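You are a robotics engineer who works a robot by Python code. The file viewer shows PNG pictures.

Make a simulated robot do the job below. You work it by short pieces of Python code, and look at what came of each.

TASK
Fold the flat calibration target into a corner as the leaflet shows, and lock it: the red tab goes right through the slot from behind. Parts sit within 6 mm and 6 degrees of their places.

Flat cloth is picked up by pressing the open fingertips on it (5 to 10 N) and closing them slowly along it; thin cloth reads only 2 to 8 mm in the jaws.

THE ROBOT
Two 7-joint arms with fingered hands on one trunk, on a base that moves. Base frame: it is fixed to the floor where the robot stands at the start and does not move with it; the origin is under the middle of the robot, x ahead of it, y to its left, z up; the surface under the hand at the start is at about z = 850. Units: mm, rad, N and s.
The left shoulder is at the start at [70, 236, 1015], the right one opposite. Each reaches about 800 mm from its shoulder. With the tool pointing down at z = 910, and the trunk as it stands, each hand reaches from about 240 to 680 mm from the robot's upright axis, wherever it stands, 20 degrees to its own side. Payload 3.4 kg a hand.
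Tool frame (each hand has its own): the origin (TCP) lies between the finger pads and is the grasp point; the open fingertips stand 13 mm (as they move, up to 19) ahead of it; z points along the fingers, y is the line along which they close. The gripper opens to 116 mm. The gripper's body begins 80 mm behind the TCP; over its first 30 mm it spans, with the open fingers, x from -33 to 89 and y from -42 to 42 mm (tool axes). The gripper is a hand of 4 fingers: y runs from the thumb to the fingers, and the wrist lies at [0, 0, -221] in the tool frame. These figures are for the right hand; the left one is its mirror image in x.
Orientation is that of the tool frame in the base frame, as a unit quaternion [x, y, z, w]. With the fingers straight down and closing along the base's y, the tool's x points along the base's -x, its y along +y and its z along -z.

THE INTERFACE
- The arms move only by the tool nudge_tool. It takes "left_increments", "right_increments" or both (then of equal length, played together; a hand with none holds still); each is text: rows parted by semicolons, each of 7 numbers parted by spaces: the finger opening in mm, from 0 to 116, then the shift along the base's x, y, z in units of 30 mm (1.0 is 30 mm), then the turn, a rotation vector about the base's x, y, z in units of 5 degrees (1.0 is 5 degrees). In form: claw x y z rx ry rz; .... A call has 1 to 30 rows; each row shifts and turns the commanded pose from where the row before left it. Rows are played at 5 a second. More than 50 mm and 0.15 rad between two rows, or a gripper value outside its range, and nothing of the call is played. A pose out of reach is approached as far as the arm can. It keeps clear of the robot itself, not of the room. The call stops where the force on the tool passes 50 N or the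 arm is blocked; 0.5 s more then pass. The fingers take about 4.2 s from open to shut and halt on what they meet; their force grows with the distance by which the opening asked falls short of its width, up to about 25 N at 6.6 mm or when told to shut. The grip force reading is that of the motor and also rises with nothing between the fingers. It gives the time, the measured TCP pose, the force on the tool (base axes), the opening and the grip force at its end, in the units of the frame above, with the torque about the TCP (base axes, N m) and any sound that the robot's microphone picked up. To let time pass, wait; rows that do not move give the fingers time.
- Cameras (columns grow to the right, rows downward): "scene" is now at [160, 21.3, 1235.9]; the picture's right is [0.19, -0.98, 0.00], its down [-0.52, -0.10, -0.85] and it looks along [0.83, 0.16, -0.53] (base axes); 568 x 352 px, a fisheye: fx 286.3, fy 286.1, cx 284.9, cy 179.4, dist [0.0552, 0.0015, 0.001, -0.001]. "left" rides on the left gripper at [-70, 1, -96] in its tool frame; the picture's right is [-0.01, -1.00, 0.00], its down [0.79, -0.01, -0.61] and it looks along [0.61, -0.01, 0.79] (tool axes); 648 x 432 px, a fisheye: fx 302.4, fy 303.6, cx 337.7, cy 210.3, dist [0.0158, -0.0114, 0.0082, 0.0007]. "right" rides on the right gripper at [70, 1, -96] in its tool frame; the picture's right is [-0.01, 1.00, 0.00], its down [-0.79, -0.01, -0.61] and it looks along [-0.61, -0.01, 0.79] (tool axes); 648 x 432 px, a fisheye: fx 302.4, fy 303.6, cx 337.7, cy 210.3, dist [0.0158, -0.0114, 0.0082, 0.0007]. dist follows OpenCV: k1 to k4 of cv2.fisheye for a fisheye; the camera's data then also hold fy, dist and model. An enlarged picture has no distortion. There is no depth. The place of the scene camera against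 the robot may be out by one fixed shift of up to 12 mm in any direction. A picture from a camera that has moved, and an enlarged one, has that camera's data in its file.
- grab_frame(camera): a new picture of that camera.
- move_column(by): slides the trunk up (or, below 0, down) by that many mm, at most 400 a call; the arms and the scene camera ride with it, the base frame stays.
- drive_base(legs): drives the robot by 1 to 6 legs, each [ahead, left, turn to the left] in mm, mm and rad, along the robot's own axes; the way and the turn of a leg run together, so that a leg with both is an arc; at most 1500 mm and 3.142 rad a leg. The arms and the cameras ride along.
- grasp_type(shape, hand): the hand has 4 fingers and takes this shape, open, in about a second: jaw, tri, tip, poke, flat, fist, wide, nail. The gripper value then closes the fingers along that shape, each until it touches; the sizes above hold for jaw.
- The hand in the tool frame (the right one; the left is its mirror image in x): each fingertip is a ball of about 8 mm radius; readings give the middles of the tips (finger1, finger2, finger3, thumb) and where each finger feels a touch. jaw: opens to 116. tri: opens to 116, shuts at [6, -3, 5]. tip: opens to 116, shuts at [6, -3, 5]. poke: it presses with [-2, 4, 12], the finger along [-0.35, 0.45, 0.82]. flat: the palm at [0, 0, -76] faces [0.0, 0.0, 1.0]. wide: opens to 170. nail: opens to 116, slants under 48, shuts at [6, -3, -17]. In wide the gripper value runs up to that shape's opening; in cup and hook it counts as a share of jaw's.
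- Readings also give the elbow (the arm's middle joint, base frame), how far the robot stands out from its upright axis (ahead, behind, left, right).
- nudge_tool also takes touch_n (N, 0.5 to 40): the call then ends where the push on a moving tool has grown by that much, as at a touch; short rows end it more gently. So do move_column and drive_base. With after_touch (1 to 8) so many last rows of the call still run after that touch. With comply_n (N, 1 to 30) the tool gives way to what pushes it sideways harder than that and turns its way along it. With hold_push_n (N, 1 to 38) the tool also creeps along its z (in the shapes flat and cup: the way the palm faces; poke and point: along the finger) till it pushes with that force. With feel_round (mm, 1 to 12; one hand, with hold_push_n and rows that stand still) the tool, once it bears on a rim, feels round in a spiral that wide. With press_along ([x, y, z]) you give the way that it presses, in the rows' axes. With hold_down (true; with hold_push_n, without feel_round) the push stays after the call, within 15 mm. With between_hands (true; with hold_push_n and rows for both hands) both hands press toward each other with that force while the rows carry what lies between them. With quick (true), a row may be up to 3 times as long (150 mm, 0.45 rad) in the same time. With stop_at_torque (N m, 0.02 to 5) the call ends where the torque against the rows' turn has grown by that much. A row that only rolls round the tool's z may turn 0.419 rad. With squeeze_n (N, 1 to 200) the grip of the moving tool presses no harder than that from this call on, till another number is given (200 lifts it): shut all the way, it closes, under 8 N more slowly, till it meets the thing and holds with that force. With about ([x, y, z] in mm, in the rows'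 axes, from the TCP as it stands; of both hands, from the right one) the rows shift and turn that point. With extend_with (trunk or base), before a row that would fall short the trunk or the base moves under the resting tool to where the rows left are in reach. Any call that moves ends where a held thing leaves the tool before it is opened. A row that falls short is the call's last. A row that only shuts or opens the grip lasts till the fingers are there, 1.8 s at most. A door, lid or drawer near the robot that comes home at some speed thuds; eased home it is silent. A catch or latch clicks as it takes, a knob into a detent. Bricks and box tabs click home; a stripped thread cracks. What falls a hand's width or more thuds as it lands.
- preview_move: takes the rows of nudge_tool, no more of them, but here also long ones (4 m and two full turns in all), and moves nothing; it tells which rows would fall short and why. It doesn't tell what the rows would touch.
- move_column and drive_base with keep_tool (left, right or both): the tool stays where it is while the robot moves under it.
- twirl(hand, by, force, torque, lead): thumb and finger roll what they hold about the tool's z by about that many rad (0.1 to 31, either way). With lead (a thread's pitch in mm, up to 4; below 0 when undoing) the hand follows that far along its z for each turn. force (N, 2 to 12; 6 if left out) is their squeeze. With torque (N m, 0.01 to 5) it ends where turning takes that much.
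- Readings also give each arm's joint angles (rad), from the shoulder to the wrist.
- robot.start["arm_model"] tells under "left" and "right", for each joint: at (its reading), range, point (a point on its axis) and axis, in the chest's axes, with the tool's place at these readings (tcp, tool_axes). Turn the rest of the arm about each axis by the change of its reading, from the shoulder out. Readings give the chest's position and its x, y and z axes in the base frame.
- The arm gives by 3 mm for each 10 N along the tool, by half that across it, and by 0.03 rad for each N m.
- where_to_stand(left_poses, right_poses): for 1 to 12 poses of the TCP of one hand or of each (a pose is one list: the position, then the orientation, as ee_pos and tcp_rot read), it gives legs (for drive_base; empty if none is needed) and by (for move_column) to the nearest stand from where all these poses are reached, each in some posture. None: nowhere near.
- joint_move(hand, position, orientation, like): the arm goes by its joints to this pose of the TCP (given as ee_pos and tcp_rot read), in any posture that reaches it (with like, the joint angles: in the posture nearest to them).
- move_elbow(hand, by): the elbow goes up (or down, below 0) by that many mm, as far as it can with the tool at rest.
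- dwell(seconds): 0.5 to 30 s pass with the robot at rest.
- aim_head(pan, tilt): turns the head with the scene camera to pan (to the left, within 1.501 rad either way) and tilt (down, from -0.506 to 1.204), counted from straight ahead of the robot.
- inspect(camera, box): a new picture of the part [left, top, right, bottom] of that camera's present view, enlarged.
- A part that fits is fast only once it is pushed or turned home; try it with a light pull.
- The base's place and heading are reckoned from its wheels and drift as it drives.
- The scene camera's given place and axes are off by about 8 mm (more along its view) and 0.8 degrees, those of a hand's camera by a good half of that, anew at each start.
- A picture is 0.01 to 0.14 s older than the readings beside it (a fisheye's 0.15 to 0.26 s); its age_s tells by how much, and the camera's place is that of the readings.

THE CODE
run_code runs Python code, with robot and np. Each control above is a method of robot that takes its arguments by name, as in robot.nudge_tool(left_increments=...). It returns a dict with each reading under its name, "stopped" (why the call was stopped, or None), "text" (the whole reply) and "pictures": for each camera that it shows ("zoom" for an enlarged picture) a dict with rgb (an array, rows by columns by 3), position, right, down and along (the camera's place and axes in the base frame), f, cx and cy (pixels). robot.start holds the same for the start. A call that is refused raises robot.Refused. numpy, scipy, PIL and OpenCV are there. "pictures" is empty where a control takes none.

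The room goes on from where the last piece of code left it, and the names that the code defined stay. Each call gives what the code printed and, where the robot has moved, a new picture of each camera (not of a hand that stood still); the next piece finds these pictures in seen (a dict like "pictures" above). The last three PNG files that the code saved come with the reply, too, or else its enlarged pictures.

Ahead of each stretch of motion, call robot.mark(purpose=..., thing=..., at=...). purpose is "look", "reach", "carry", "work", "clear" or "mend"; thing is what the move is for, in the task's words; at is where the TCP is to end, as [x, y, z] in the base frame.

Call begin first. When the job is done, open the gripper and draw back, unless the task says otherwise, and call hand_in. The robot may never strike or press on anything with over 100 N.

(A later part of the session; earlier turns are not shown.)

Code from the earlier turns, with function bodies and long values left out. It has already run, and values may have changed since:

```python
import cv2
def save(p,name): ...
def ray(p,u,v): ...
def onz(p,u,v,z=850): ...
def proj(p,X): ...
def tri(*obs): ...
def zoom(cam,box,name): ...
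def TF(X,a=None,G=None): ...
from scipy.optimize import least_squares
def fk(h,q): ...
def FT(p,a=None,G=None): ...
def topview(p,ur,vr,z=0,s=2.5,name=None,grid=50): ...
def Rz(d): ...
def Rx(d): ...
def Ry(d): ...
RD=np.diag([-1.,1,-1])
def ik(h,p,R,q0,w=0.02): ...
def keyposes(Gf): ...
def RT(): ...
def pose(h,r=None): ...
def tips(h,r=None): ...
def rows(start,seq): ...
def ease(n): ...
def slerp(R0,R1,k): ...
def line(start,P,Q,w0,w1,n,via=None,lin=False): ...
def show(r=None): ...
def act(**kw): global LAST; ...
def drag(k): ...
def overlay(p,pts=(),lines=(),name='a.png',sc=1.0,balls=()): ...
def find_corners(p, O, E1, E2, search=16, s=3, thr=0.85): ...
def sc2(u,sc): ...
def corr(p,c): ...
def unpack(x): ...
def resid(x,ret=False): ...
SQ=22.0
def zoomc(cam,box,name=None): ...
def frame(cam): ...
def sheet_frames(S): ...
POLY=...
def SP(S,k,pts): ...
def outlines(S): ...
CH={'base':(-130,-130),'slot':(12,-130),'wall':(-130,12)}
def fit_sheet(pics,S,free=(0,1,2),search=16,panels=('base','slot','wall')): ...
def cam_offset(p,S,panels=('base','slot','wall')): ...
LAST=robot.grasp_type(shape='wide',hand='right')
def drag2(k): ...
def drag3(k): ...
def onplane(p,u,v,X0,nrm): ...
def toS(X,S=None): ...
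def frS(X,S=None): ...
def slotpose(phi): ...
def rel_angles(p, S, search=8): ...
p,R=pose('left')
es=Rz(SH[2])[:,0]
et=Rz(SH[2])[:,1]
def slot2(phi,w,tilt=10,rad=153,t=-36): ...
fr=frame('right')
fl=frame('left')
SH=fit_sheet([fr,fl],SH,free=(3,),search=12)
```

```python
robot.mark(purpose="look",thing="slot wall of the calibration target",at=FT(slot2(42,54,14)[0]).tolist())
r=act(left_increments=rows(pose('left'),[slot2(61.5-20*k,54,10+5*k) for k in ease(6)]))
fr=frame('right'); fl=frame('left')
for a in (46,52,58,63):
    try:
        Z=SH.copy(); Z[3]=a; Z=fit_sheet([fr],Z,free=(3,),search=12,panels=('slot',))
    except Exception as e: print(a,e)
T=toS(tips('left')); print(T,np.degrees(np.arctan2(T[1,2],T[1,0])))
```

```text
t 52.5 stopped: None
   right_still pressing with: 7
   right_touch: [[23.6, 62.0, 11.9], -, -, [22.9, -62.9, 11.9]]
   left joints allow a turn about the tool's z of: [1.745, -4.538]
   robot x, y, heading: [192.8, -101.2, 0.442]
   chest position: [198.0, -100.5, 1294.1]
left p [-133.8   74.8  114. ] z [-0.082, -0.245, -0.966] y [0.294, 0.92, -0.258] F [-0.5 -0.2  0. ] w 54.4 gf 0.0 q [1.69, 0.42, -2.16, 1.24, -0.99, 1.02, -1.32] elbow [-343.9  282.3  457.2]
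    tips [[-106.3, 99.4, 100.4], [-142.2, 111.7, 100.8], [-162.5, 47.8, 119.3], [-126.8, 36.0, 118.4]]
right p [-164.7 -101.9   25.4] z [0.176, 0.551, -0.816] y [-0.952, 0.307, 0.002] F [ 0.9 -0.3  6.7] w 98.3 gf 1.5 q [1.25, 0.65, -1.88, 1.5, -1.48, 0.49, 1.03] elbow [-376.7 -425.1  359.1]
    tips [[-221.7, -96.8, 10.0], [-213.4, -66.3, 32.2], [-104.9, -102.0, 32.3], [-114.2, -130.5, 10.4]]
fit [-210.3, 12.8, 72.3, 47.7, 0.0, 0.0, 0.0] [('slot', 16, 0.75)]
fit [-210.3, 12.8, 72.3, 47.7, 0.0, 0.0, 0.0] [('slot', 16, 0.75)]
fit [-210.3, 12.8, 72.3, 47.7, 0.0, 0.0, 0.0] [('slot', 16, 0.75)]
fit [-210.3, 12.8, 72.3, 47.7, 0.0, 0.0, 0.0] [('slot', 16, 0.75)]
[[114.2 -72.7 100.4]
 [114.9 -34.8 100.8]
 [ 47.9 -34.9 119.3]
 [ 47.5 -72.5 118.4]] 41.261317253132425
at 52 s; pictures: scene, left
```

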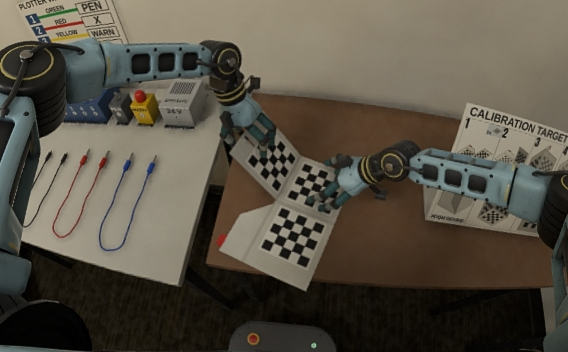

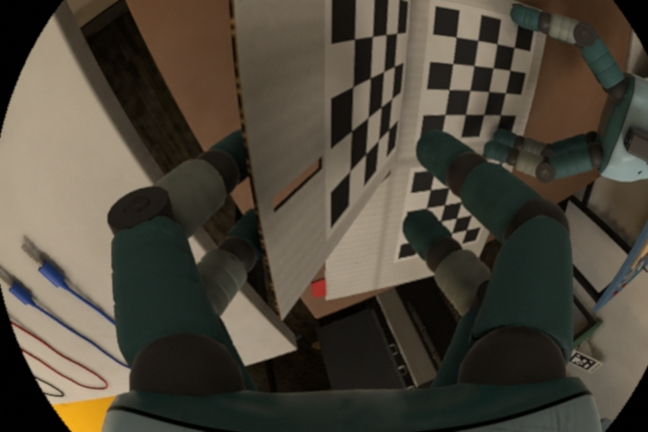

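```python
SH[3]=48; rel_angles(fr,SH); rel_angles(fl,SH)
g1=zoomc('left',[160,110,300,290],'a.png')
g2=zoomc('scene',[205,110,275,180],'b.png')
overlay(g2,lines=outlines(SH),balls=tips('left'),name='b.png',sc=1.5)
```

```text
cam offset [ 1.2 -1.2  0.7] [-0.08, 0.09, 0.15] 16 0.2
base 16 shift [-0. -0. -0.] rot [-0.  0. -0.] 0.21
slot 16 shift [ 0.7 -0.1  0. ] rot [ 0.1 -0.9  0. ] 0.16
wall 12 shift [0.1 0.3 0.1] rot [-0.  -0.1 -0. ] 0.15
cam offset [-0.4 -1.7  2.3] [0.01, -0.19, 0.06] 16 0.12
base 16 shift [-0.2  0.1 -0.4] rot [0.  0.2 0. ] 0.12
slot 16 shift [ 0.   0.  -0.2] rot [ 0.1 -0.7 -0.1] 0.13
at 52 s; pictures: a.png, b.png
```

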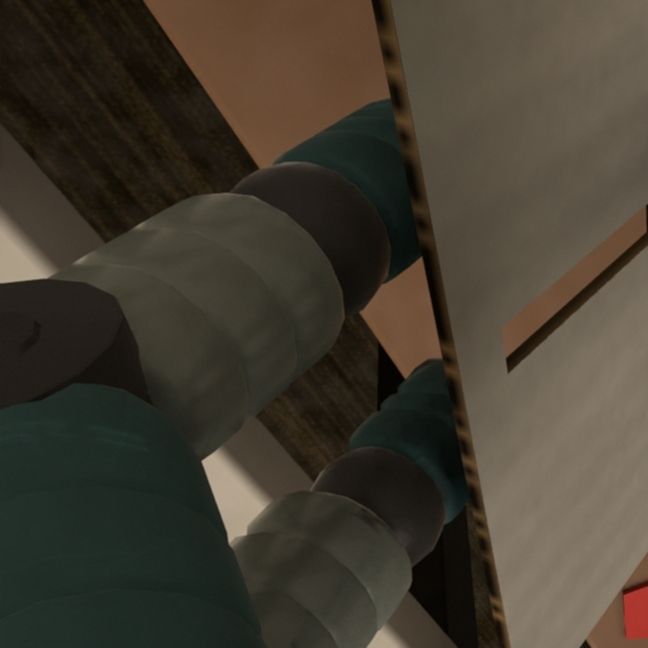

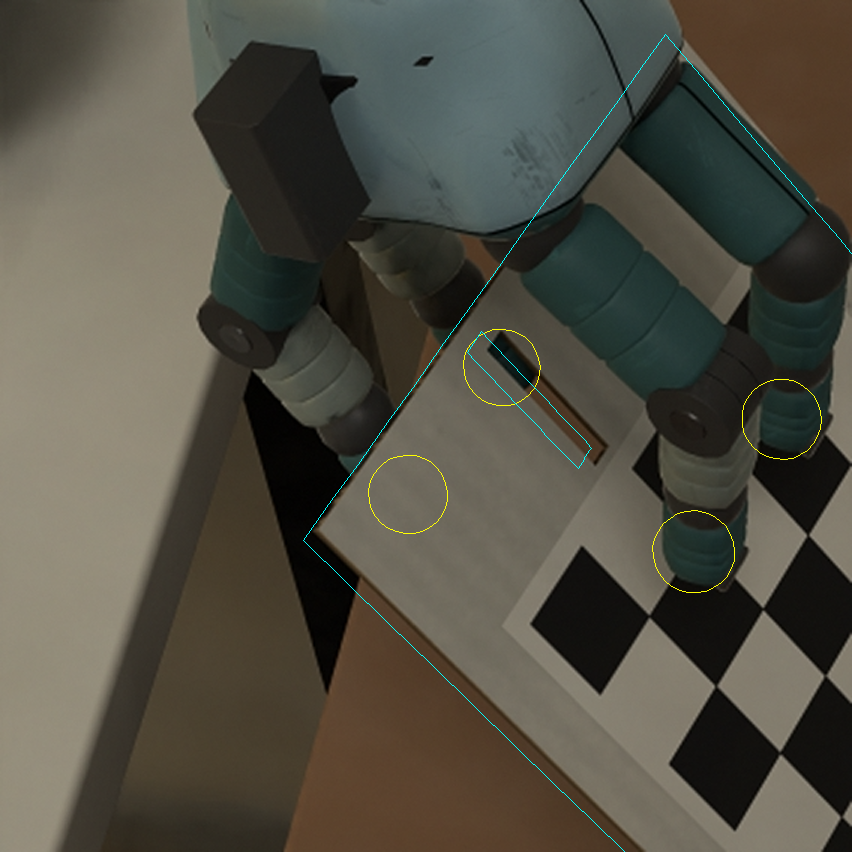

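```python
robot.mark(purpose="work",thing="slot wall of the calibration target",at=FT(slot2(87,2,0)[0]).tolist())
seq=[slot2(41.5+14*k,54,15-4*k) for k in ease(5)]
seq+= [seq[-1]]*3
r=act(left_increments=rows(pose('left'),seq))
print(r['left_torque'])
fr=frame('right'); SH[3]=58; SH=fit_sheet([fr],SH,free=(3,),search=12,panels=('slot',))
```

```text
t 54.1 stopped: None
   left_mean force: [0.23, -0.08, 0.33]
   right_mean force: [1.25, 0.06, 6.47]
   right_still pressing with: 7
   right_touch: [[22.9, 62.3, 12.1], -, -, [23.3, -63.2, 12.3]]
   left joints allow a turn about the tool's z of: [1.92, -4.363]
   robot x, y, heading: [192.8, -101.2, 0.442]
   chest position: [198.0, -100.6, 1294.1]
left p [-141.3   46.5  137.8] z [-0.052, -0.178, -0.983] y [0.302, 0.935, -0.186] F [0.2 0.6 0.4] w 54.5 gf 0.1 q [1.77, 0.36, -2.17, 1.32, -1.04, 1.03, -1.16] elbow [-342.7  269.1  480. ]
    tips [[-113.4, 72.0, 126.7], [-149.2, 84.3, 126.9], [-170.1, 19.4, 140.4], [-134.4, 7.6, 139.7]]
right p [-164.7 -101.9   25.4] z [0.176, 0.551, -0.816] y [-0.952, 0.307, 0.002] F [-0.2 -0.1  7.1] w 98.3 gf 1.2 q [1.25, 0.65, -1.88, 1.5, -1.48, 0.49, 1.03] elbow [-376.7 -425.1  359.1]
    tips [[-221.7, -96.8, 10.0], [-213.4, -66.3, 32.2], [-104.9, -102.0, 32.3], [-114.2, -130.5, 10.4]]
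[0.03, -0.03, 0.01]
fit [-210.3, 12.8, 72.3, 58.0, 0.0, 0.0, 0.0] [('slot', 16, 0.8)]
at 54 s; pictures: scene, left
```

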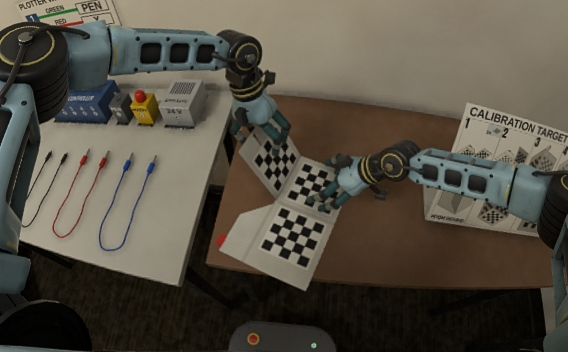

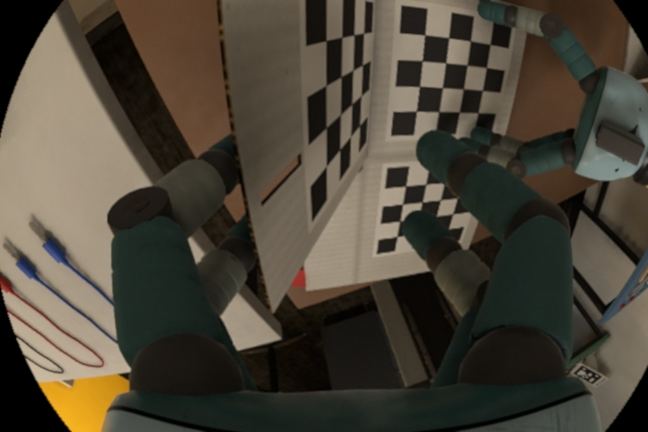

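```python
Z=fit_sheet([frame('left')],SH,free=(0,1,2,3),search=6,panels=('base','slot'))
Z2=fit_sheet([zoomc('scene',[205,120,375,290])],SH,free=(0,1,2,3),search=6)
Z3=fit_sheet([frame('right')],SH,free=(0,1,2,3),search=6)
def wallpose(phi):
    rad=np.interp(phi,[-6,-4,2,10,30,87],[176,168,164,159,153,156])
    s_=np.interp(phi,[10,75],[-98,-14])
    yaw=np.interp(phi,[3,40],[10,0]); beta=np.interp(phi,[25,87],[24,0]); tau=np.interp(phi,[25,80],[0,27]); w=np.interp(phi,[25,80],[84,14])
    R=Rz(SH[2]+yaw)@Rx(-beta)@Ry(-tau)@RD
    tip=frS([s_,rad*np.cos(np.radians(phi)),rad*np.sin(np.radians(phi))])
    return tip-R@np.array([-19,w/2+8,5]),R,w
P0,R0,_=wallpose(-6)
p,R=pose('right')
seq=[(p+[0,0,40],R,100),(P0+25*et+[0,0,45],R0,84)]+[wallpose(a) for a in (-6,0,10,20,30,40,50,60,70,80,87)]
print(robot.preview_move(right_increments=rows((p,R),seq))['text'])
CP=TF(LAST['chest position']); CR=RT().T@np.array(LAST['chest axes']).T
def arm_along(h,seq):
    q=np.array(LAST[h+'_joint angles'])
    for P,Q,w in seq:
        q,e,ea,pts=ik(h,CR.T@(P-CP),CR.T@Q,q); W=pts@CR.T+CP
        print(toS(P),np.round(q,2).tolist(),round(e,1),round(ea,1),'elbow',toS(W[3]),'wrist',toS(W[5]))
arm_along('right',seq)
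```

```text
fit [-209.5, 13.0, 72.3, 59.7, 0.0, 0.0, 0.0] [('base', 16, 0.16), ('slot', 16, 0.15)]
fit [-209.0, 12.8, 72.4, 59.2, 0.0, 0.0, 0.0] [('base', 9, 0.1), ('slot', 12, 0.09), ('wall', 16, 0.12)]
fit [-211.4, 12.8, 72.3, 58.0, 0.0, 0.0, 0.0] [('base', 16, 0.32), ('slot', 16, 0.28), ('wall', 12, 0.85)]
every row is in reach
right fingertips at the last pose, as now bent (base frame): [[545.0, 94.0, 986.0], [539.0, 127.0, 1003.0], [653.0, 141.0, 1003.0], [657.0, 108.0, 987.0]]
[-95.4 -78.3  65.4] [1.33, 0.7, -1.87, 1.6, -1.49, 0.55, 1.1] 0.0 0.0 elbow [-477.8   20.1  382.2] wrist [-223.3  -78.4  246.1]
[-109.2  153.8   51.5] [1.28, 0.1, -2.08, 2.1, -2.42, 1.58, 2.35] 0.0 0.0 elbow [-320.9   30.5  351.8] wrist [-124.8  242.4  253.8]
[-109.1  128.8    6.5] [1.24, 0.13, -2.15, 1.97, -2.49, 1.45, 2.3] 0.0 0.0 elbow [-329.1   32.9  339.6] wrist [-124.7  217.5  208.7]
[-109.1  119.1   24.9] [1.28, 0.16, -2.12, 2.01, -2.46, 1.46, 2.28] 0.0 0.0 elbow [-336.2   26.4  351. ] wrist [-124.7  207.8  227.1]
[-110.7  110.7   52.5] [1.33, 0.19, -2.06, 2.07, -2.39, 1.5, 2.27] 0.0 0.0 elbow [-343.1   19.8  365.4] wrist [-123.3  199.9  254.7]
[-99.9 101.4  78.3] [1.36, 0.19, -1.98, 2.06, -2.31, 1.55, 2.26] 0.0 0.0 elbow [-339.9   17.4  376.5] wrist [-108.3  191.   280.5]
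[-89.4  89.8  98. ] [1.39, 0.23, -1.91, 2.06, -2.25, 1.52, 2.23] 0.0 0.0 elbow [-349.1   13.1  386. ] wrist [-102.7  172.4  302.9]
[-78.7  80.  113.7] [1.41, 0.31, -1.85, 2.08, -2.21, 1.44, 2.19] 0.0 0.0 elbow [-369.     8.8  391.9] wrist [-107.   148.6  322.3]
[-65.9  66.2 127.3] [1.41, 0.38, -1.79, 2.07, -2.16, 1.33, 2.09] 0.0 0.0 elbow [-389.7    6.3  396.4] wrist [-112.9  119.8  336.9]
[-53.   49.9 138.1] [1.41, 0.45, -1.74, 2.03, -2.1, 1.22, 1.99] 0.0 0.0 elbow [-407.5    5.9  397.3] wrist [-118.4   88.3  346.1]
[-39.9  31.5 145.7] [1.39, 0.5, -1.69, 1.97, -2.02, 1.1, 1.87] 0.0 0.0 elbow [-420.9    7.   394.7] wrist [-123.2   55.1  349.5]
[-33.2  11.8 149.8] [1.36, 0.55, -1.65, 1.9, -1.93, 0.99, 1.73] 0.0 0.0 elbow [-435.4    9.5  389.4] wrist [-133.7   21.2  346.9]
[-33.2  -6.8 151.6] [1.35, 0.55, -1.62, 1.81, -1.81, 0.99, 1.62] 0.0 0.0 elbow [-435.5    9.7  388.8] wrist [-133.7   -6.8  348.9]
at 54 s; pictures: scene, 111_zoom.png
```

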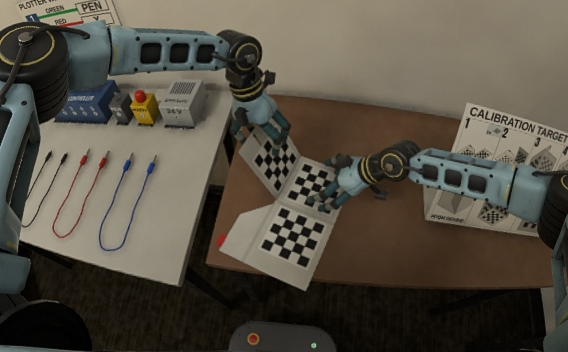

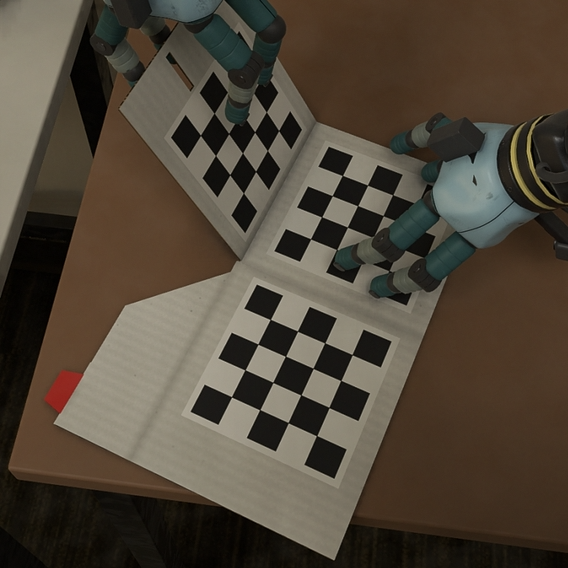

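```python
SH[:3]=[-209.5,12.9,72.3]; es=Rz(SH[2])[:,0]; et=Rz(SH[2])[:,1]
seq=[slot2(55.5+(86.67-55.5)*k,54-40*k,11*(1-k),rad=153+2.3*k,t=-36-48*k) for k in ease(11)]
robot.mark(purpose="work",thing="slot wall of the calibration target",at=FT(frS([0,-103,160])).tolist())
r=act(left_increments=rows(pose('left'),seq))
fl=frame('left'); fr=frame('right'); SH[3]=90
rel_angles(fr,SH); print(toS(tips('left')))
```

```text
t 57.8 stopped: None
   left_touch: [-, [19.2, 7.0, 5.6], -, -]
   right_still pressing with: 7
   right_touch: [[23.3, 62.4, 11.5], -, -, [23.3, -64.3, 12.0]]
   left joints allow a turn about the tool's z of: [1.92, -4.189]
   robot x, y, heading: [192.8, -101.2, 0.442]
   chest position: [198.5, -101.1, 1294.1]
left p [-114.5  -24.4  160. ] z [-0.001, -0.002, -1.0] y [0.302, 0.953, -0.002] F [-0.6  0.4 -0.2] w 15.0 gf 0.1 q [1.76, 0.0, -2.16, 0.99, -1.06, 1.2, -1.06] elbow [-333.7  172.5  481.2]
    tips [[-92.3, -15.6, 154.7], [-128.0, -4.6, 154.5], [-137.1, -32.6, 156.7], [-101.3, -44.2, 155.0]]
right p [-164.7 -101.8   24.6] z [0.175, 0.552, -0.815] y [-0.952, 0.308, 0.004] F [1.9 0.3 6.4] w 98.6 gf 0.3 q [1.25, 0.65, -1.88, 1.5, -1.48, 0.49, 1.03] elbow [-376.7 -425.1  359.1]
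    tips [[-221.7, -96.6, 9.2], [-213.4, -66.1, 31.5], [-105.0, -102.0, 31.4], [-114.3, -130.4, 9.5]]
cam offset [8.  1.5 0.2] [-0.04, 3.52, -1.09] 16 0.21
base 16 shift [ 0. -0. -0.] rot [-0. -0. -0.] 0.22
slot 16 shift [ 0.1 -0.2  0.1] rot [-0.   0.5  1.3] 0.15
wall 13 shift [ 0.2  0.4 -0.1] rot [0.1 0.  0.1] 0.1
[[   8.5 -120.3  154.7]
 [   8.1  -83.   154.5]
 [ -21.3  -82.8  156.7]
 [ -21.5 -120.5  155. ]]
at 58 s; pictures: scene, left
```

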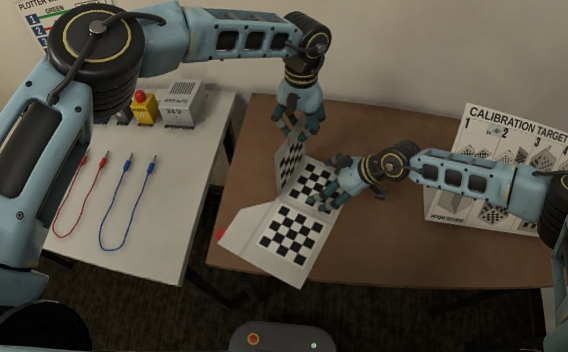

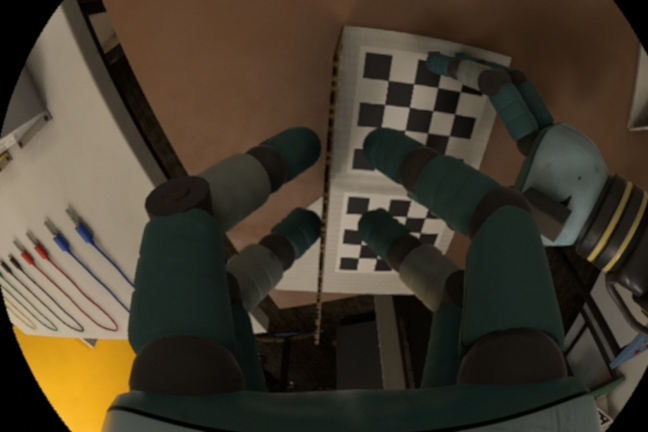

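```python
c1=zoomc('scene',[205,120,375,290])
Z2=fit_sheet([c1],[SH[0]+5,SH[1],68.5,90,0,0,0],free=(0,1,2,3),search=8)
Z=fit_sheet([fl],Z2,free=(0,1,2),search=8,panels=('base','wall'))
Z3=fit_sheet([fr],Z2,free=(0,1,2,3),search=6)
print(toS(tips('left'),Z2)); print(SP(Z2,'wall',POLY['wall']))
```

```text
fit [-201.4, 10.9, 68.6, 87.9, 0.0, 0.0, 0.0] [('base', 8, 0.1), ('slot', 15, 0.08), ('wall', 16, 0.11)]
fit [-202.0, 11.5, 68.5, 87.9, 0.0, 0.0, 0.0] [('base', 10, 0.16), ('wall', 3, 0.23)]
fit [-203.6, 11.4, 68.5, 87.0, 0.0, 0.0, 0.0] [('base', 16, 0.15), ('slot', 16, 0.22), ('wall', 13, 0.18)]
[[  15.1 -111.2  154.7]
 [  12.3  -74.   154.5]
 [ -17.   -75.7  156.7]
 [ -14.8 -113.3  155. ]]
[[-256.1 -128.8    1.2]
 [-416.2  -66.2    1.2]
 [-360.9   75.4    1.2]
 [-200.7   12.7    1.2]]
at 58 s; pictures: 119_zoom.png
```

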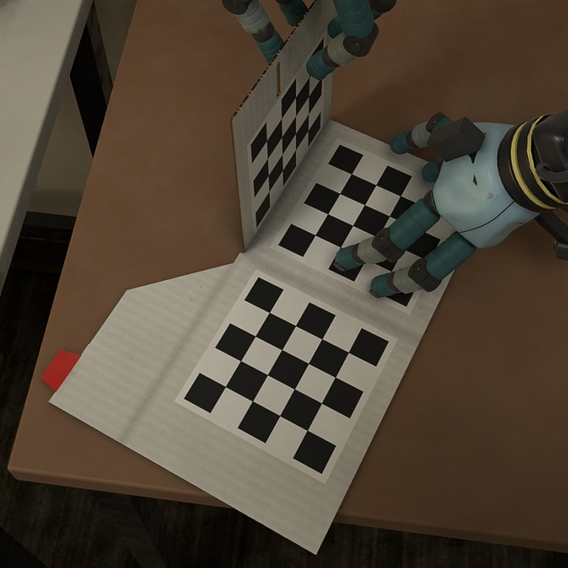

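```python
SH[:4]=[-201.8,11.3,68.5,90]; es=Rz(SH[2])[:,0]; et=Rz(SH[2])[:,1]
RLp=Rz(SH[2]-90)@RD; PLp=frS([0,-94,160])
seq=line(pose('left'),PLp,RLp,0,0,3,lin=True)+[(PLp,RLp,0)]*3
r=act(left_increments=rows(pose('left'),seq),squeeze_n=15)
r=act(left_increments='; '.join(['0 0 0 0 0 0 0']*4),hold_push_n=3,hold_down=True)
print(toS(tips('left')))
c1=zoomc('scene',[205,110,375,280])
Z2=fit_sheet([c1],SH,free=(0,1,2,3),search=8)
```

```text
t 60.1 stopped: None
   left_mean force: [-0.28, 0.34, 0.25]
   left_touch: [[-19.5, 1.3, 3.8], [18.9, 0.7, 3.3], [19.0, -1.3, 3.9], [-19.3, -1.4, 3.8]]
   right_mean force: [1.55, -0.23, 6.57]
   right_still pressing with: 7
   right_touch: [[23.1, 61.4, 12.1], -, -, [22.5, -64.2, 11.9]]
   left joints allow a turn about the tool's z of: [1.92, -4.189]
   robot x, y, heading: [192.8, -101.2, 0.442]
   chest position: [198.3, -101.1, 1294.1]
left p [-114.3  -22.1  160.4] z [-0.004, 0.002, -1.0] y [0.366, 0.931, 0.0] F [-0.8  1.1 -0.5] w 0.3 gf 14.8 q [1.75, 0.0, -2.15, 0.98, -1.07, 1.21, -1.13] elbow [-334.3  171.1  478.6]
    tips [[-94.4, -23.5, 156.7], [-129.1, -9.7, 156.9], [-134.2, -20.8, 155.8], [-98.5, -34.1, 156.3]]
right p [-164.7 -101.8   24.8] z [0.176, 0.55, -0.816] y [-0.951, 0.308, 0.002] F [ 1.  -1.1  7.3] w 98.6 gf 0.3 q [1.25, 0.65, -1.88, 1.5, -1.48, 0.49, 1.03] elbow [-375.3 -423.7  365.8]
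    tips [[-221.7, -96.6, 9.4], [-213.4, -66.1, 31.6], [-105.0, -102.0, 31.7], [-114.3, -130.5, 9.8]]
t 61.2 stopped: None
   left_mean force: [-1.07, 0.2, 1.23]
   left_still pressing with: 3
   left_touch: [[-18.7, 0.6, 4.1], [19.0, 0.5, 4.3], [19.1, -0.6, 3.5], [-18.7, -0.9, 4.2]]
   right_mean force: [1.59, 0.04, 6.35]
   right_still pressing with: 7
   right_touch: [[22.7, 62.1, 11.7], -, -, -]
   left joints allow a turn about the tool's z of: [1.92, -4.189]
   robot x, y, heading: [192.8, -101.2, 0.442]
   chest position: [198.4, -101.1, 1294.7]
left p [-113.7  -23.5  158.4] z [-0.004, 0.002, -1.0] y [0.366, 0.931, 0.0] F [-0.3  0.9  4. ] w 0.3 gf 14.6 q [1.74, 0.0, -2.15, 0.98, -1.07, 1.21, -1.13] elbow [-333.6  168.2  478.5]
    tips [[-93.7, -24.9, 154.7], [-128.5, -11.1, 154.9], [-133.5, -22.2, 153.8], [-97.9, -35.5, 154.3]]
right p [-164.9 -101.7   24.6] z [0.178, 0.551, -0.815] y [-0.951, 0.31, 0.001] F [ 2.  -0.7  5.8] w 98.6 gf 0.2 q [1.25, 0.65, -1.88, 1.5, -1.47, 0.49, 1.02] elbow [-373.8 -425.5  362.4]
    tips [[-221.9, -96.4, 9.1], [-213.5, -65.9, 31.4], [-105.2, -102.0, 31.5], [-114.6, -130.4, 9.7]]
[[   6.  -113.8  154.7]
 [   6.   -76.4  154.9]
 [  -6.2  -75.8  153.8]
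 [  -5.4 -113.8  154.3]]
fit [-201.5, 10.9, 68.6, 89.6, 0.0, 0.0, 0.0] [('base', 8, 0.1), ('slot', 16, 0.09), ('wall', 16, 0.12)]
at 61 s; pictures: scene, left, 122_zoom.png
```

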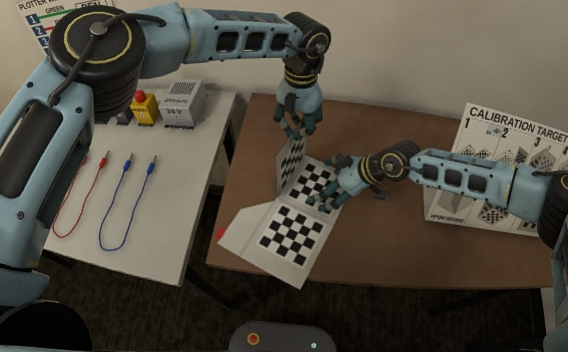

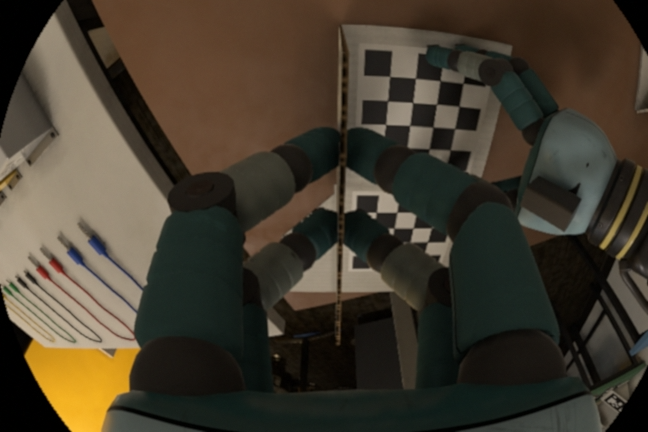

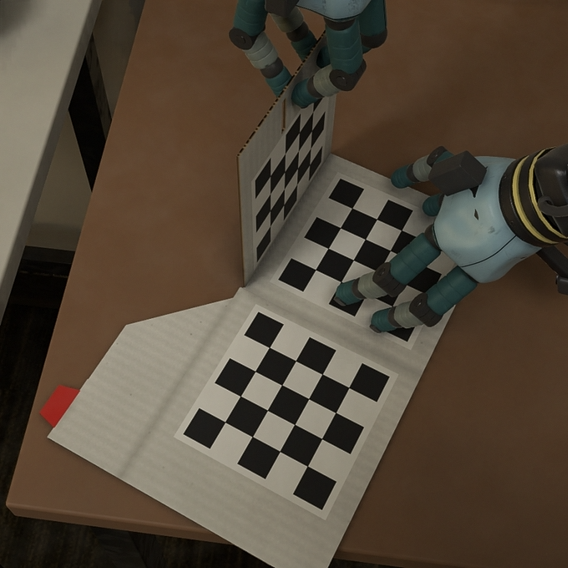

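```python
SH[:4]=[-202.3,11.1,68.55,90]; es=Rz(SH[2])[:,0]; et=Rz(SH[2])[:,1]
def slant(w): return np.interp(w,[0,36,84,116],[38,28,10,-8])
def wallpose(th):
    yaw=np.interp(th,[8,35],[20,0]); beta=np.interp(th,[15,50,90],[35,22,0]); tau=np.interp(th,[45,84],[0,27]); w=np.interp(th,[35,84],[84,16])
    Rs=Rz(yaw)@Rx(-beta)@Ry(-tau)@RD
    a=np.radians(th); er=np.array([0,np.cos(a),np.sin(a)]); en=np.array([0,np.sin(a),-np.cos(a)])
    rel=np.radians(max(0,90-beta-slant(w)-th))
    rad=170-20*np.cos(rel)+8.5*np.sin(rel)+np.interp(th,[45,84],[0,6]); off=1+20*np.sin(rel)+8.2*np.cos(rel)
    X=rad*er+off*en+[0,0,1.2]
    if th<45: X[0]=-138; loc=[19,w/2+8,5]
    else:
        k=min(1,(th-45)/39); X[0]=-100+86*(0.5-0.5*np.cos(np.pi*k)); loc=[-19,w/2+8,5]
    return frS(X-Rs@np.array(loc)),Rz(SH[2])@Rs,w
P0,R0,_=wallpose(-2.5)
p,R=pose('right')
back=np.array([-1.,0,0])
c_=[p,p+[0,0,70],P0+95*back+[0,0,105],P0]
seq=[]
for k in ease(18):
    x=(1-k)**3*c_[0]+3*k*(1-k)**2*c_[1]+3*k*k*(1-k)*c_[2]+k**3*c_[3]
    kk=np.clip((k-0.04)/0.76,0,1); kk=0.5-0.5*np.cos(np.pi*kk)
    seq.append((x,slerp(R,R0,kk),100 if k<0.05 else 84))
for P,Q,w in seq: print(np.round(toS(P+np.array([[19,w/2+8,5],[-19,w/2+8,5],[-19,-w/2-8,5],[19,-w/2-8,5]])@Q.T)).tolist())
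print(robot.preview_move(right_increments=rows((p,R),seq+[wallpose(a) for a in range(10,91,10)]))['text'])
print([np.round(P+Q@[x,w/2+8,5]).tolist() for P,Q,w in [wallpose(a) for a in (-2.5,3,8,14)] for x in (19,-19)])
```

```text
[[-107.0, -19.0, 11.0], [-76.0, -17.0, 33.0], [-69.0, -133.0, 33.0], [-100.0, -135.0, 11.0]]
[[-107.0, -18.0, 16.0], [-77.0, -16.0, 38.0], [-70.0, -132.0, 38.0], [-101.0, -134.0, 16.0]]
[[-108.0, -23.0, 23.0], [-77.0, -21.0, 45.0], [-71.0, -121.0, 45.0], [-102.0, -123.0, 23.0]]
[[-109.0, -16.0, 31.0], [-78.0, -14.0, 53.0], [-72.0, -114.0, 54.0], [-103.0, -116.0, 33.0]]
[[-112.0, -3.0, 39.0], [-80.0, -0.0, 60.0], [-73.0, -100.0, 65.0], [-105.0, -103.0, 45.0]]
[[-116.0, 16.0, 46.0], [-84.0, 21.0, 65.0], [-76.0, -78.0, 77.0], [-108.0, -83.0, 58.0]]
[[-122.0, 41.0, 51.0], [-89.0, 47.0, 67.0], [-79.0, -50.0, 88.0], [-112.0, -57.0, 72.0]]
[[-130.0, 69.0, 53.0], [-95.0, 78.0, 65.0], [-82.0, -16.0, 96.0], [-116.0, -25.0, 84.0]]
[[-137.0, 99.0, 51.0], [-102.0, 110.0, 60.0], [-84.0, 20.0, 101.0], [-119.0, 9.0, 93.0]]
[[-144.0, 127.0, 47.0], [-108.0, 139.0, 52.0], [-86.0, 55.0, 101.0], [-121.0, 42.0, 96.0]]
[[-148.0, 150.0, 40.0], [-112.0, 163.0, 42.0], [-87.0, 83.0, 96.0], [-122.0, 70.0, 94.0]]
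[[-150.0, 167.0, 30.0], [-114.0, 180.0, 30.0], [-87.0, 102.0, 87.0], [-122.0, 89.0, 87.0]]
[[-149.0, 176.0, 18.0], [-114.0, 189.0, 18.0], [-85.0, 112.0, 75.0], [-121.0, 99.0, 75.0]]
[[-147.0, 178.0, 5.0], [-111.0, 191.0, 5.0], [-83.0, 114.0, 62.0], [-119.0, 101.0, 62.0]]
[[-144.0, 174.0, -8.0], [-108.0, 187.0, -8.0], [-80.0, 110.0, 50.0], [-116.0, 97.0, 50.0]]
[[-141.0, 169.0, -18.0], [-105.0, 182.0, -18.0], [-77.0, 105.0, 39.0], [-113.0, 92.0, 39.0]]
[[-139.0, 164.0, -25.0], [-103.0, 177.0, -25.0], [-75.0, 100.0, 33.0], [-111.0, 87.0, 33.0]]
[[-138.0, 162.0, -27.0], [-102.0, 175.0, -27.0], [-74.0, 98.0, 30.0], [-110.0, 85.0, 30.0]]
every row is in reach
right fingertips at the last pose, as now bent (base frame): [[549.0, 98.0, 987.0], [546.0, 132.0, 1004.0], [660.0, 138.0, 1005.0], [662.0, 106.0, 988.0]]
[[-403.0, -58.0, -27.0], [-402.0, -20.0, -27.0], [-403.0, -58.0, -11.0], [-402.0, -20.0, -11.0], [-402.0, -59.0, 4.0], [-401.0, -21.0, 4.0], [-399.0, -60.0, 21.0], [-395.0, -22.0, 21.0]]
at 61 s; pictures: scene
```

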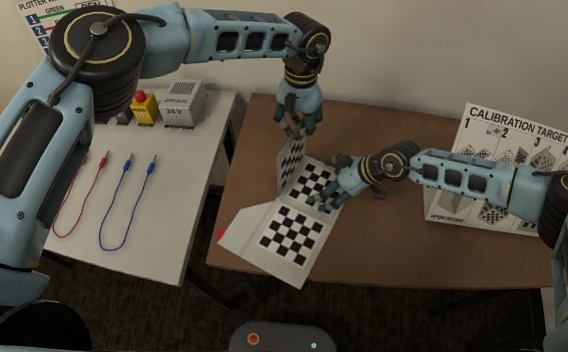

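```python
c_=[p,p+[0,0,70],P0+135*et+[0,0,100],P0]
seq=[]
for k in ease(18):
    x=(1-k)**3*c_[0]+3*k*(1-k)**2*c_[1]+3*k*k*(1-k)*c_[2]+k**3*c_[3]
    kk=np.clip((k-0.04)/0.76,0,1); kk=0.5-0.5*np.cos(np.pi*kk)
    seq.append((x,slerp(R,R0,kk),100 if k<0.05 else 84))
print([np.round(toS(P+Q@[19,w/2+8,5])).tolist() for P,Q,w in seq])
pv=robot.preview_move(right_increments=rows((p,R),seq))['text']; print(pv)
if 'every row is in reach' in pv:
    robot.mark(purpose="reach",thing="flap wall of the calibration target",at=FT(P0).tolist())
    r=act(right_increments=rows((p,R),seq))
    print(toS(tips('right')))
    fl=frame('left'); fr=frame('right')
    Z=fit_sheet([fl],SH,free=(0,1,2),search=8,panels=('base','wall'))
    Z3=fit_sheet([fr],SH,free=(0,1,2),search=6)
```

```text
[[-107.0, -19.0, 11.0], [-107.0, -18.0, 16.0], [-107.0, -23.0, 23.0], [-108.0, -14.0, 31.0], [-109.0, 0.0, 39.0], [-111.0, 22.0, 46.0], [-115.0, 51.0, 50.0], [-119.0, 83.0, 51.0], [-124.0, 116.0, 50.0], [-129.0, 146.0, 45.0], [-133.0, 171.0, 38.0], [-135.0, 186.0, 28.0], [-137.0, 193.0, 16.0], [-137.0, 191.0, 3.0], [-138.0, 183.0, -9.0], [-138.0, 173.0, -18.0], [-138.0, 165.0, -25.0], [-138.0, 162.0, -27.0]]
every row is in reach
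right fingertips at the last pose, as now bent (base frame): [[437.0, 1.0, 817.0], [422.0, 35.0, 816.0], [507.0, 72.0, 882.0], [522.0, 38.0, 882.0]]
t 66.1 stopped: None
   left_still pressing with: 3
   left_touch: [[-19.3, 0.7, 3.9], [18.6, 0.4, 3.6], [19.7, -0.3, 4.1], [-19.8, -0.8, 4.4]]
   right joints allow a turn about the tool's z of: [0.873, -5.76]
   robot x, y, heading: [192.8, -101.2, 0.442]
   chest position: [197.0, -100.1, 1294.8]
left p [-112.8  -22.2  158.7] z [-0.002, 0.001, -1.0] y [0.364, 0.931, 0.0] F [0.9 0.5 3. ] w 0.3 gf 15.2 q [1.74, 0.0, -2.15, 0.98, -1.08, 1.21, -1.13] elbow [-331.7  167.1  476.7]
    tips [[-92.8, -23.6, 155.1], [-127.6, -9.9, 155.1], [-132.6, -21.0, 154.0], [-96.9, -34.2, 154.7]]
right p [-364.4  -37.2    2.4] z [0.574, -0.016, -0.818] y [-0.818, 0.012, -0.575] F [0.5 0.1 0.4] w 84.6 gf 0.0 q [1.2, 0.01, -2.26, 1.94, -2.69, 1.56, 2.35] elbow [-347.9 -261.5  331.1]
    tips [[-402.8, -55.4, -29.8], [-402.0, -17.7, -30.7], [-320.6, -18.5, 26.9], [-321.3, -55.5, 27.1]]
[[-135.2  162.3  -29.8]
 [ -99.9  175.3  -30.7]
 [ -70.8   99.3   26.9]
 [-105.5   86.4   27.1]]
fit [-200.8, 11.1, 68.9, 90.0, 0.0, 0.0, 0.0] [('base', 14, 0.14), ('wall', 4, 0.24)]
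fit [-205.2, 10.6, 69.2, 90.0, 0.0, 0.0, 0.0] [('base', 16, 0.42), ('slot', 16, 0.73), ('wall', 12, 0.38)]
at 66 s; pictures: scene, right
```

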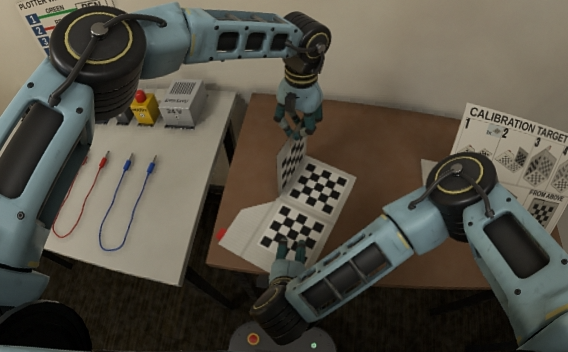

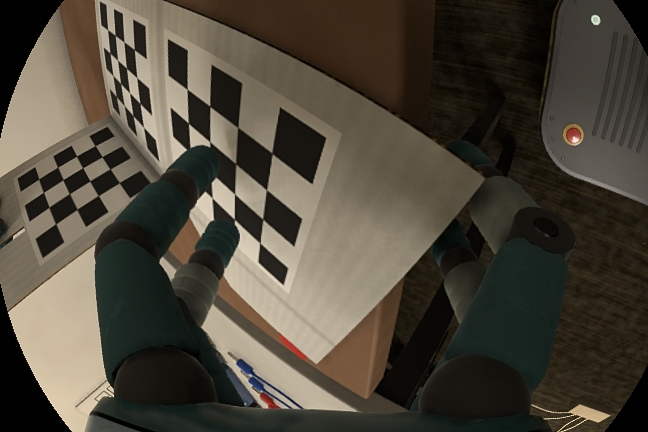

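```python
SH[:3]=[-203.5,11,68.9]; es=Rz(SH[2])[:,0]; et=Rz(SH[2])[:,1]
def wallpose(th):
    yaw=np.interp(th,[8,35],[20,0]); beta=np.interp(th,[15,50,78],[35,22,12]); tau=np.interp(th,[45,78],[0,27]); w=np.interp(th,[35,77],[84,14])
    Rs=Rz(yaw)@Rx(-beta)@Ry(-tau)@RD
    a=np.radians(th); er=np.array([0,np.cos(a),np.sin(a)]); en=np.array([0,np.sin(a),-np.cos(a)])
    rel=np.radians(max(0,90-beta-slant(w)-th))
    rad=170-20*np.cos(rel)+8.5*np.sin(rel)+np.interp(th,[45,78],[0,6]); off=1+20*np.sin(rel)+8.2*np.cos(rel)
    X=rad*er+off*en+[0,0,1.2]
    if th<45: X[0]=-136; loc=[19,w/2+8,5]
    else:
        k=min(1,(th-45)/33); X[0]=-98+84*k**1.3; loc=[-19,w/2+8,5]
    return frS(X-Rs@np.array(loc)),Rz(SH[2])@Rs,w
ths=np.r_[-2,0,3,7,12,18,24,30,36,41,46,50,54,58,61,64,67,70,72.5,74.5,76,77.2,77.8,78]
robot.mark(purpose="work",thing="flap wall of the calibration target",at=FT(frS([-33,0,152])).tolist())
r=act(right_increments=rows(pose('right'),[wallpose(a) for a in ths]))
print(toS(tips('right')))
fl=frame('left'); fr=frame('right'); SH[4]=78
Z=fit_sheet([fl],SH,free=(0,1,2,4),search=10,panels=('base','wall'))
Z3=fit_sheet([fr],SH,free=(0,1,2,3),search=10,panels=('base','slot'))
```

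```text
t 72.5 stopped: None
   left_still pressing with: 3
   left_touch: [[-18.6, 1.1, 5.3], [18.9, 0.2, 4.7], [19.4, -2.1, 2.4], [-19.0, -1.2, 2.8]]
   right_touch: [[19.2, 1.2, -0.4], [-19.2, 0.8, -0.1], [-18.6, -1.3, 0.0], [18.7, -1.3, 0.3]]
   right joints allow a turn about the tool's z of: [1.745, -5.934]
   robot x, y, heading: [192.8, -101.2, 0.442]
   chest position: [198.2, -99.9, 1295.2]
left p [-113.   -22.8  153. ] z [-0.0, 0.004, -1.0] y [0.362, 0.932, 0.004] F [0.7 0.  1.4] w 0.3 gf 15.4 q [1.73, -0.0, -2.15, 0.97, -1.08, 1.21, -1.13] elbow [-332.5  167.3  473.1]
    tips [[-93.0, -24.1, 149.4], [-127.8, -11.1, 148.9], [-132.4, -22.6, 149.1], [-98.1, -35.7, 148.7]]
right p [-239.3  -11.2  150.4] z [0.332, 0.355, -0.874] y [-0.912, 0.358, -0.201] F [-0.8 -0.6 -1. ] w 17.4 gf 10.6 q [1.34, 0.52, -1.67, 2.03, -2.22, 1.1, 1.98] elbow [-350.3 -391.3  385.1]
    tips [[-250.4, -25.6, 141.2], [-240.9, 8.4, 157.4], [-227.9, 3.3, 158.9], [-234.8, -29.2, 142.4]]
[[-51.   30.6 141.2]
 [-15.9  33.9 157.4]
 [-16.   20.  158.9]
 [-48.8  14.7 142.4]]
fit [-202.0, 7.0, 69.8, 90.0, 80.1, 0.0, 0.0] [('base', 6, 0.19), ('wall', 2, 0.16)]
Traceback (most recent call last):
  File "code44", line 20, in <module>
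    Z3=fit_sheet([fr],SH,free=(0,1,2,3),search=10,panels=('base','slot'))
  File "code20", line 34, in fit_sheet
    s=least_squares(f,S[list(free)],loss='soft_l1'); S[list(free)]=s.x
  File "code20", line 33, in f
    return o if each else np.concatenate(o)
                          ~~~~~~~~~~~~~~^^^
ValueError: need at least one array to concatenate
at 72 s; pictures: scene, right, left
```

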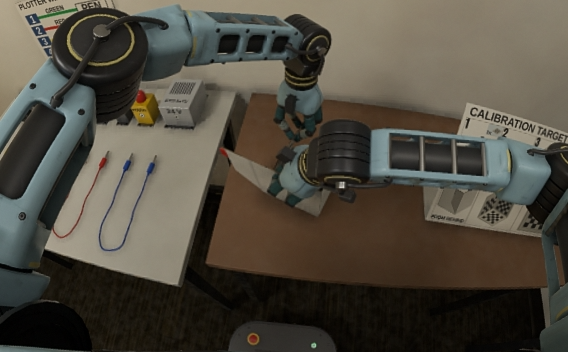

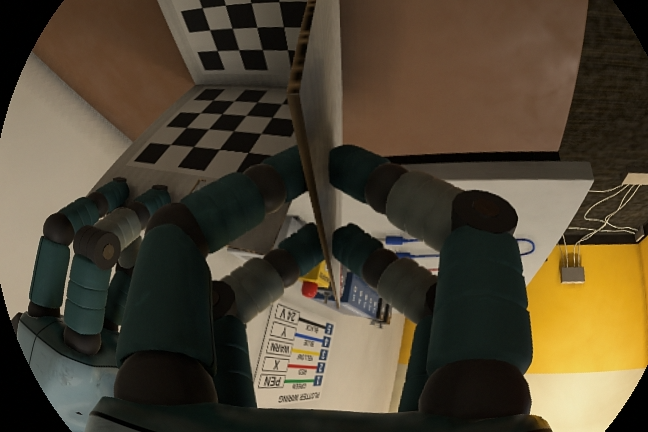

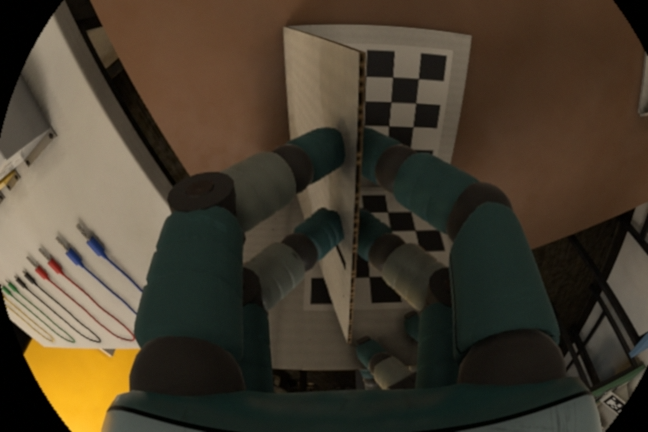

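```python
print(LAST['right_fingertips'],LAST['right_shape'])
c1=zoomc('scene',[205,85,345,225])
a=TF(onz(fl,284,28,851)); b=TF(onz(fl,471,35,852)); print(a,b,np.linalg.norm(a-b)); ps=np.degrees(np.arctan2(a[1]-b[1],a[0]-b[0])); g=a+Rz(ps)@[0,150,0]; print(g,ps)
Z=fit_sheet([fl],[g[0],g[1],ps,104,80,0,0],free=(0,1,2),search=8,panels=('base',))
overlay(c1,lines=outlines(Z),name='a.png',sc=1.6)
overlay(fl,lines=outlines(Z),name='b.png',sc=1.6)
overlay(fr,lines=outlines(Z),name='c.png',sc=1.6)
print(toS(tips('right'),Z),toS(tips('left'),Z))
```

```text
[[19.2, 6.8, -0.7], [-19.6, 7.0, 0.3], [-19.0, -6.9, 1.5], [18.0, -9.0, 2.1]] wide
[-47.6  -3.3   1. ] [ -98.  -144.1    2. ] 149.57711263691877
[-188.9   47.2    1. ] 70.31438437270724
fit [-186.1, 48.5, 69.4, 104.0, 80.0, 0.0, 0.0] [('base', 6, 0.17)]
[[-91.9  34.2 141.2]
 [-56.8  37.2 157.4]
 [-57.   23.3 158.9]
 [-89.8  18.3 142.4]] [[ -35.3 -112.6  149.4]
 [ -35.3  -75.5  148.9]
 [ -47.7  -75.3  149.1]
 [ -48.  -112.   148.7]]
at 72 s; pictures: a.png, b.png, c.png
```

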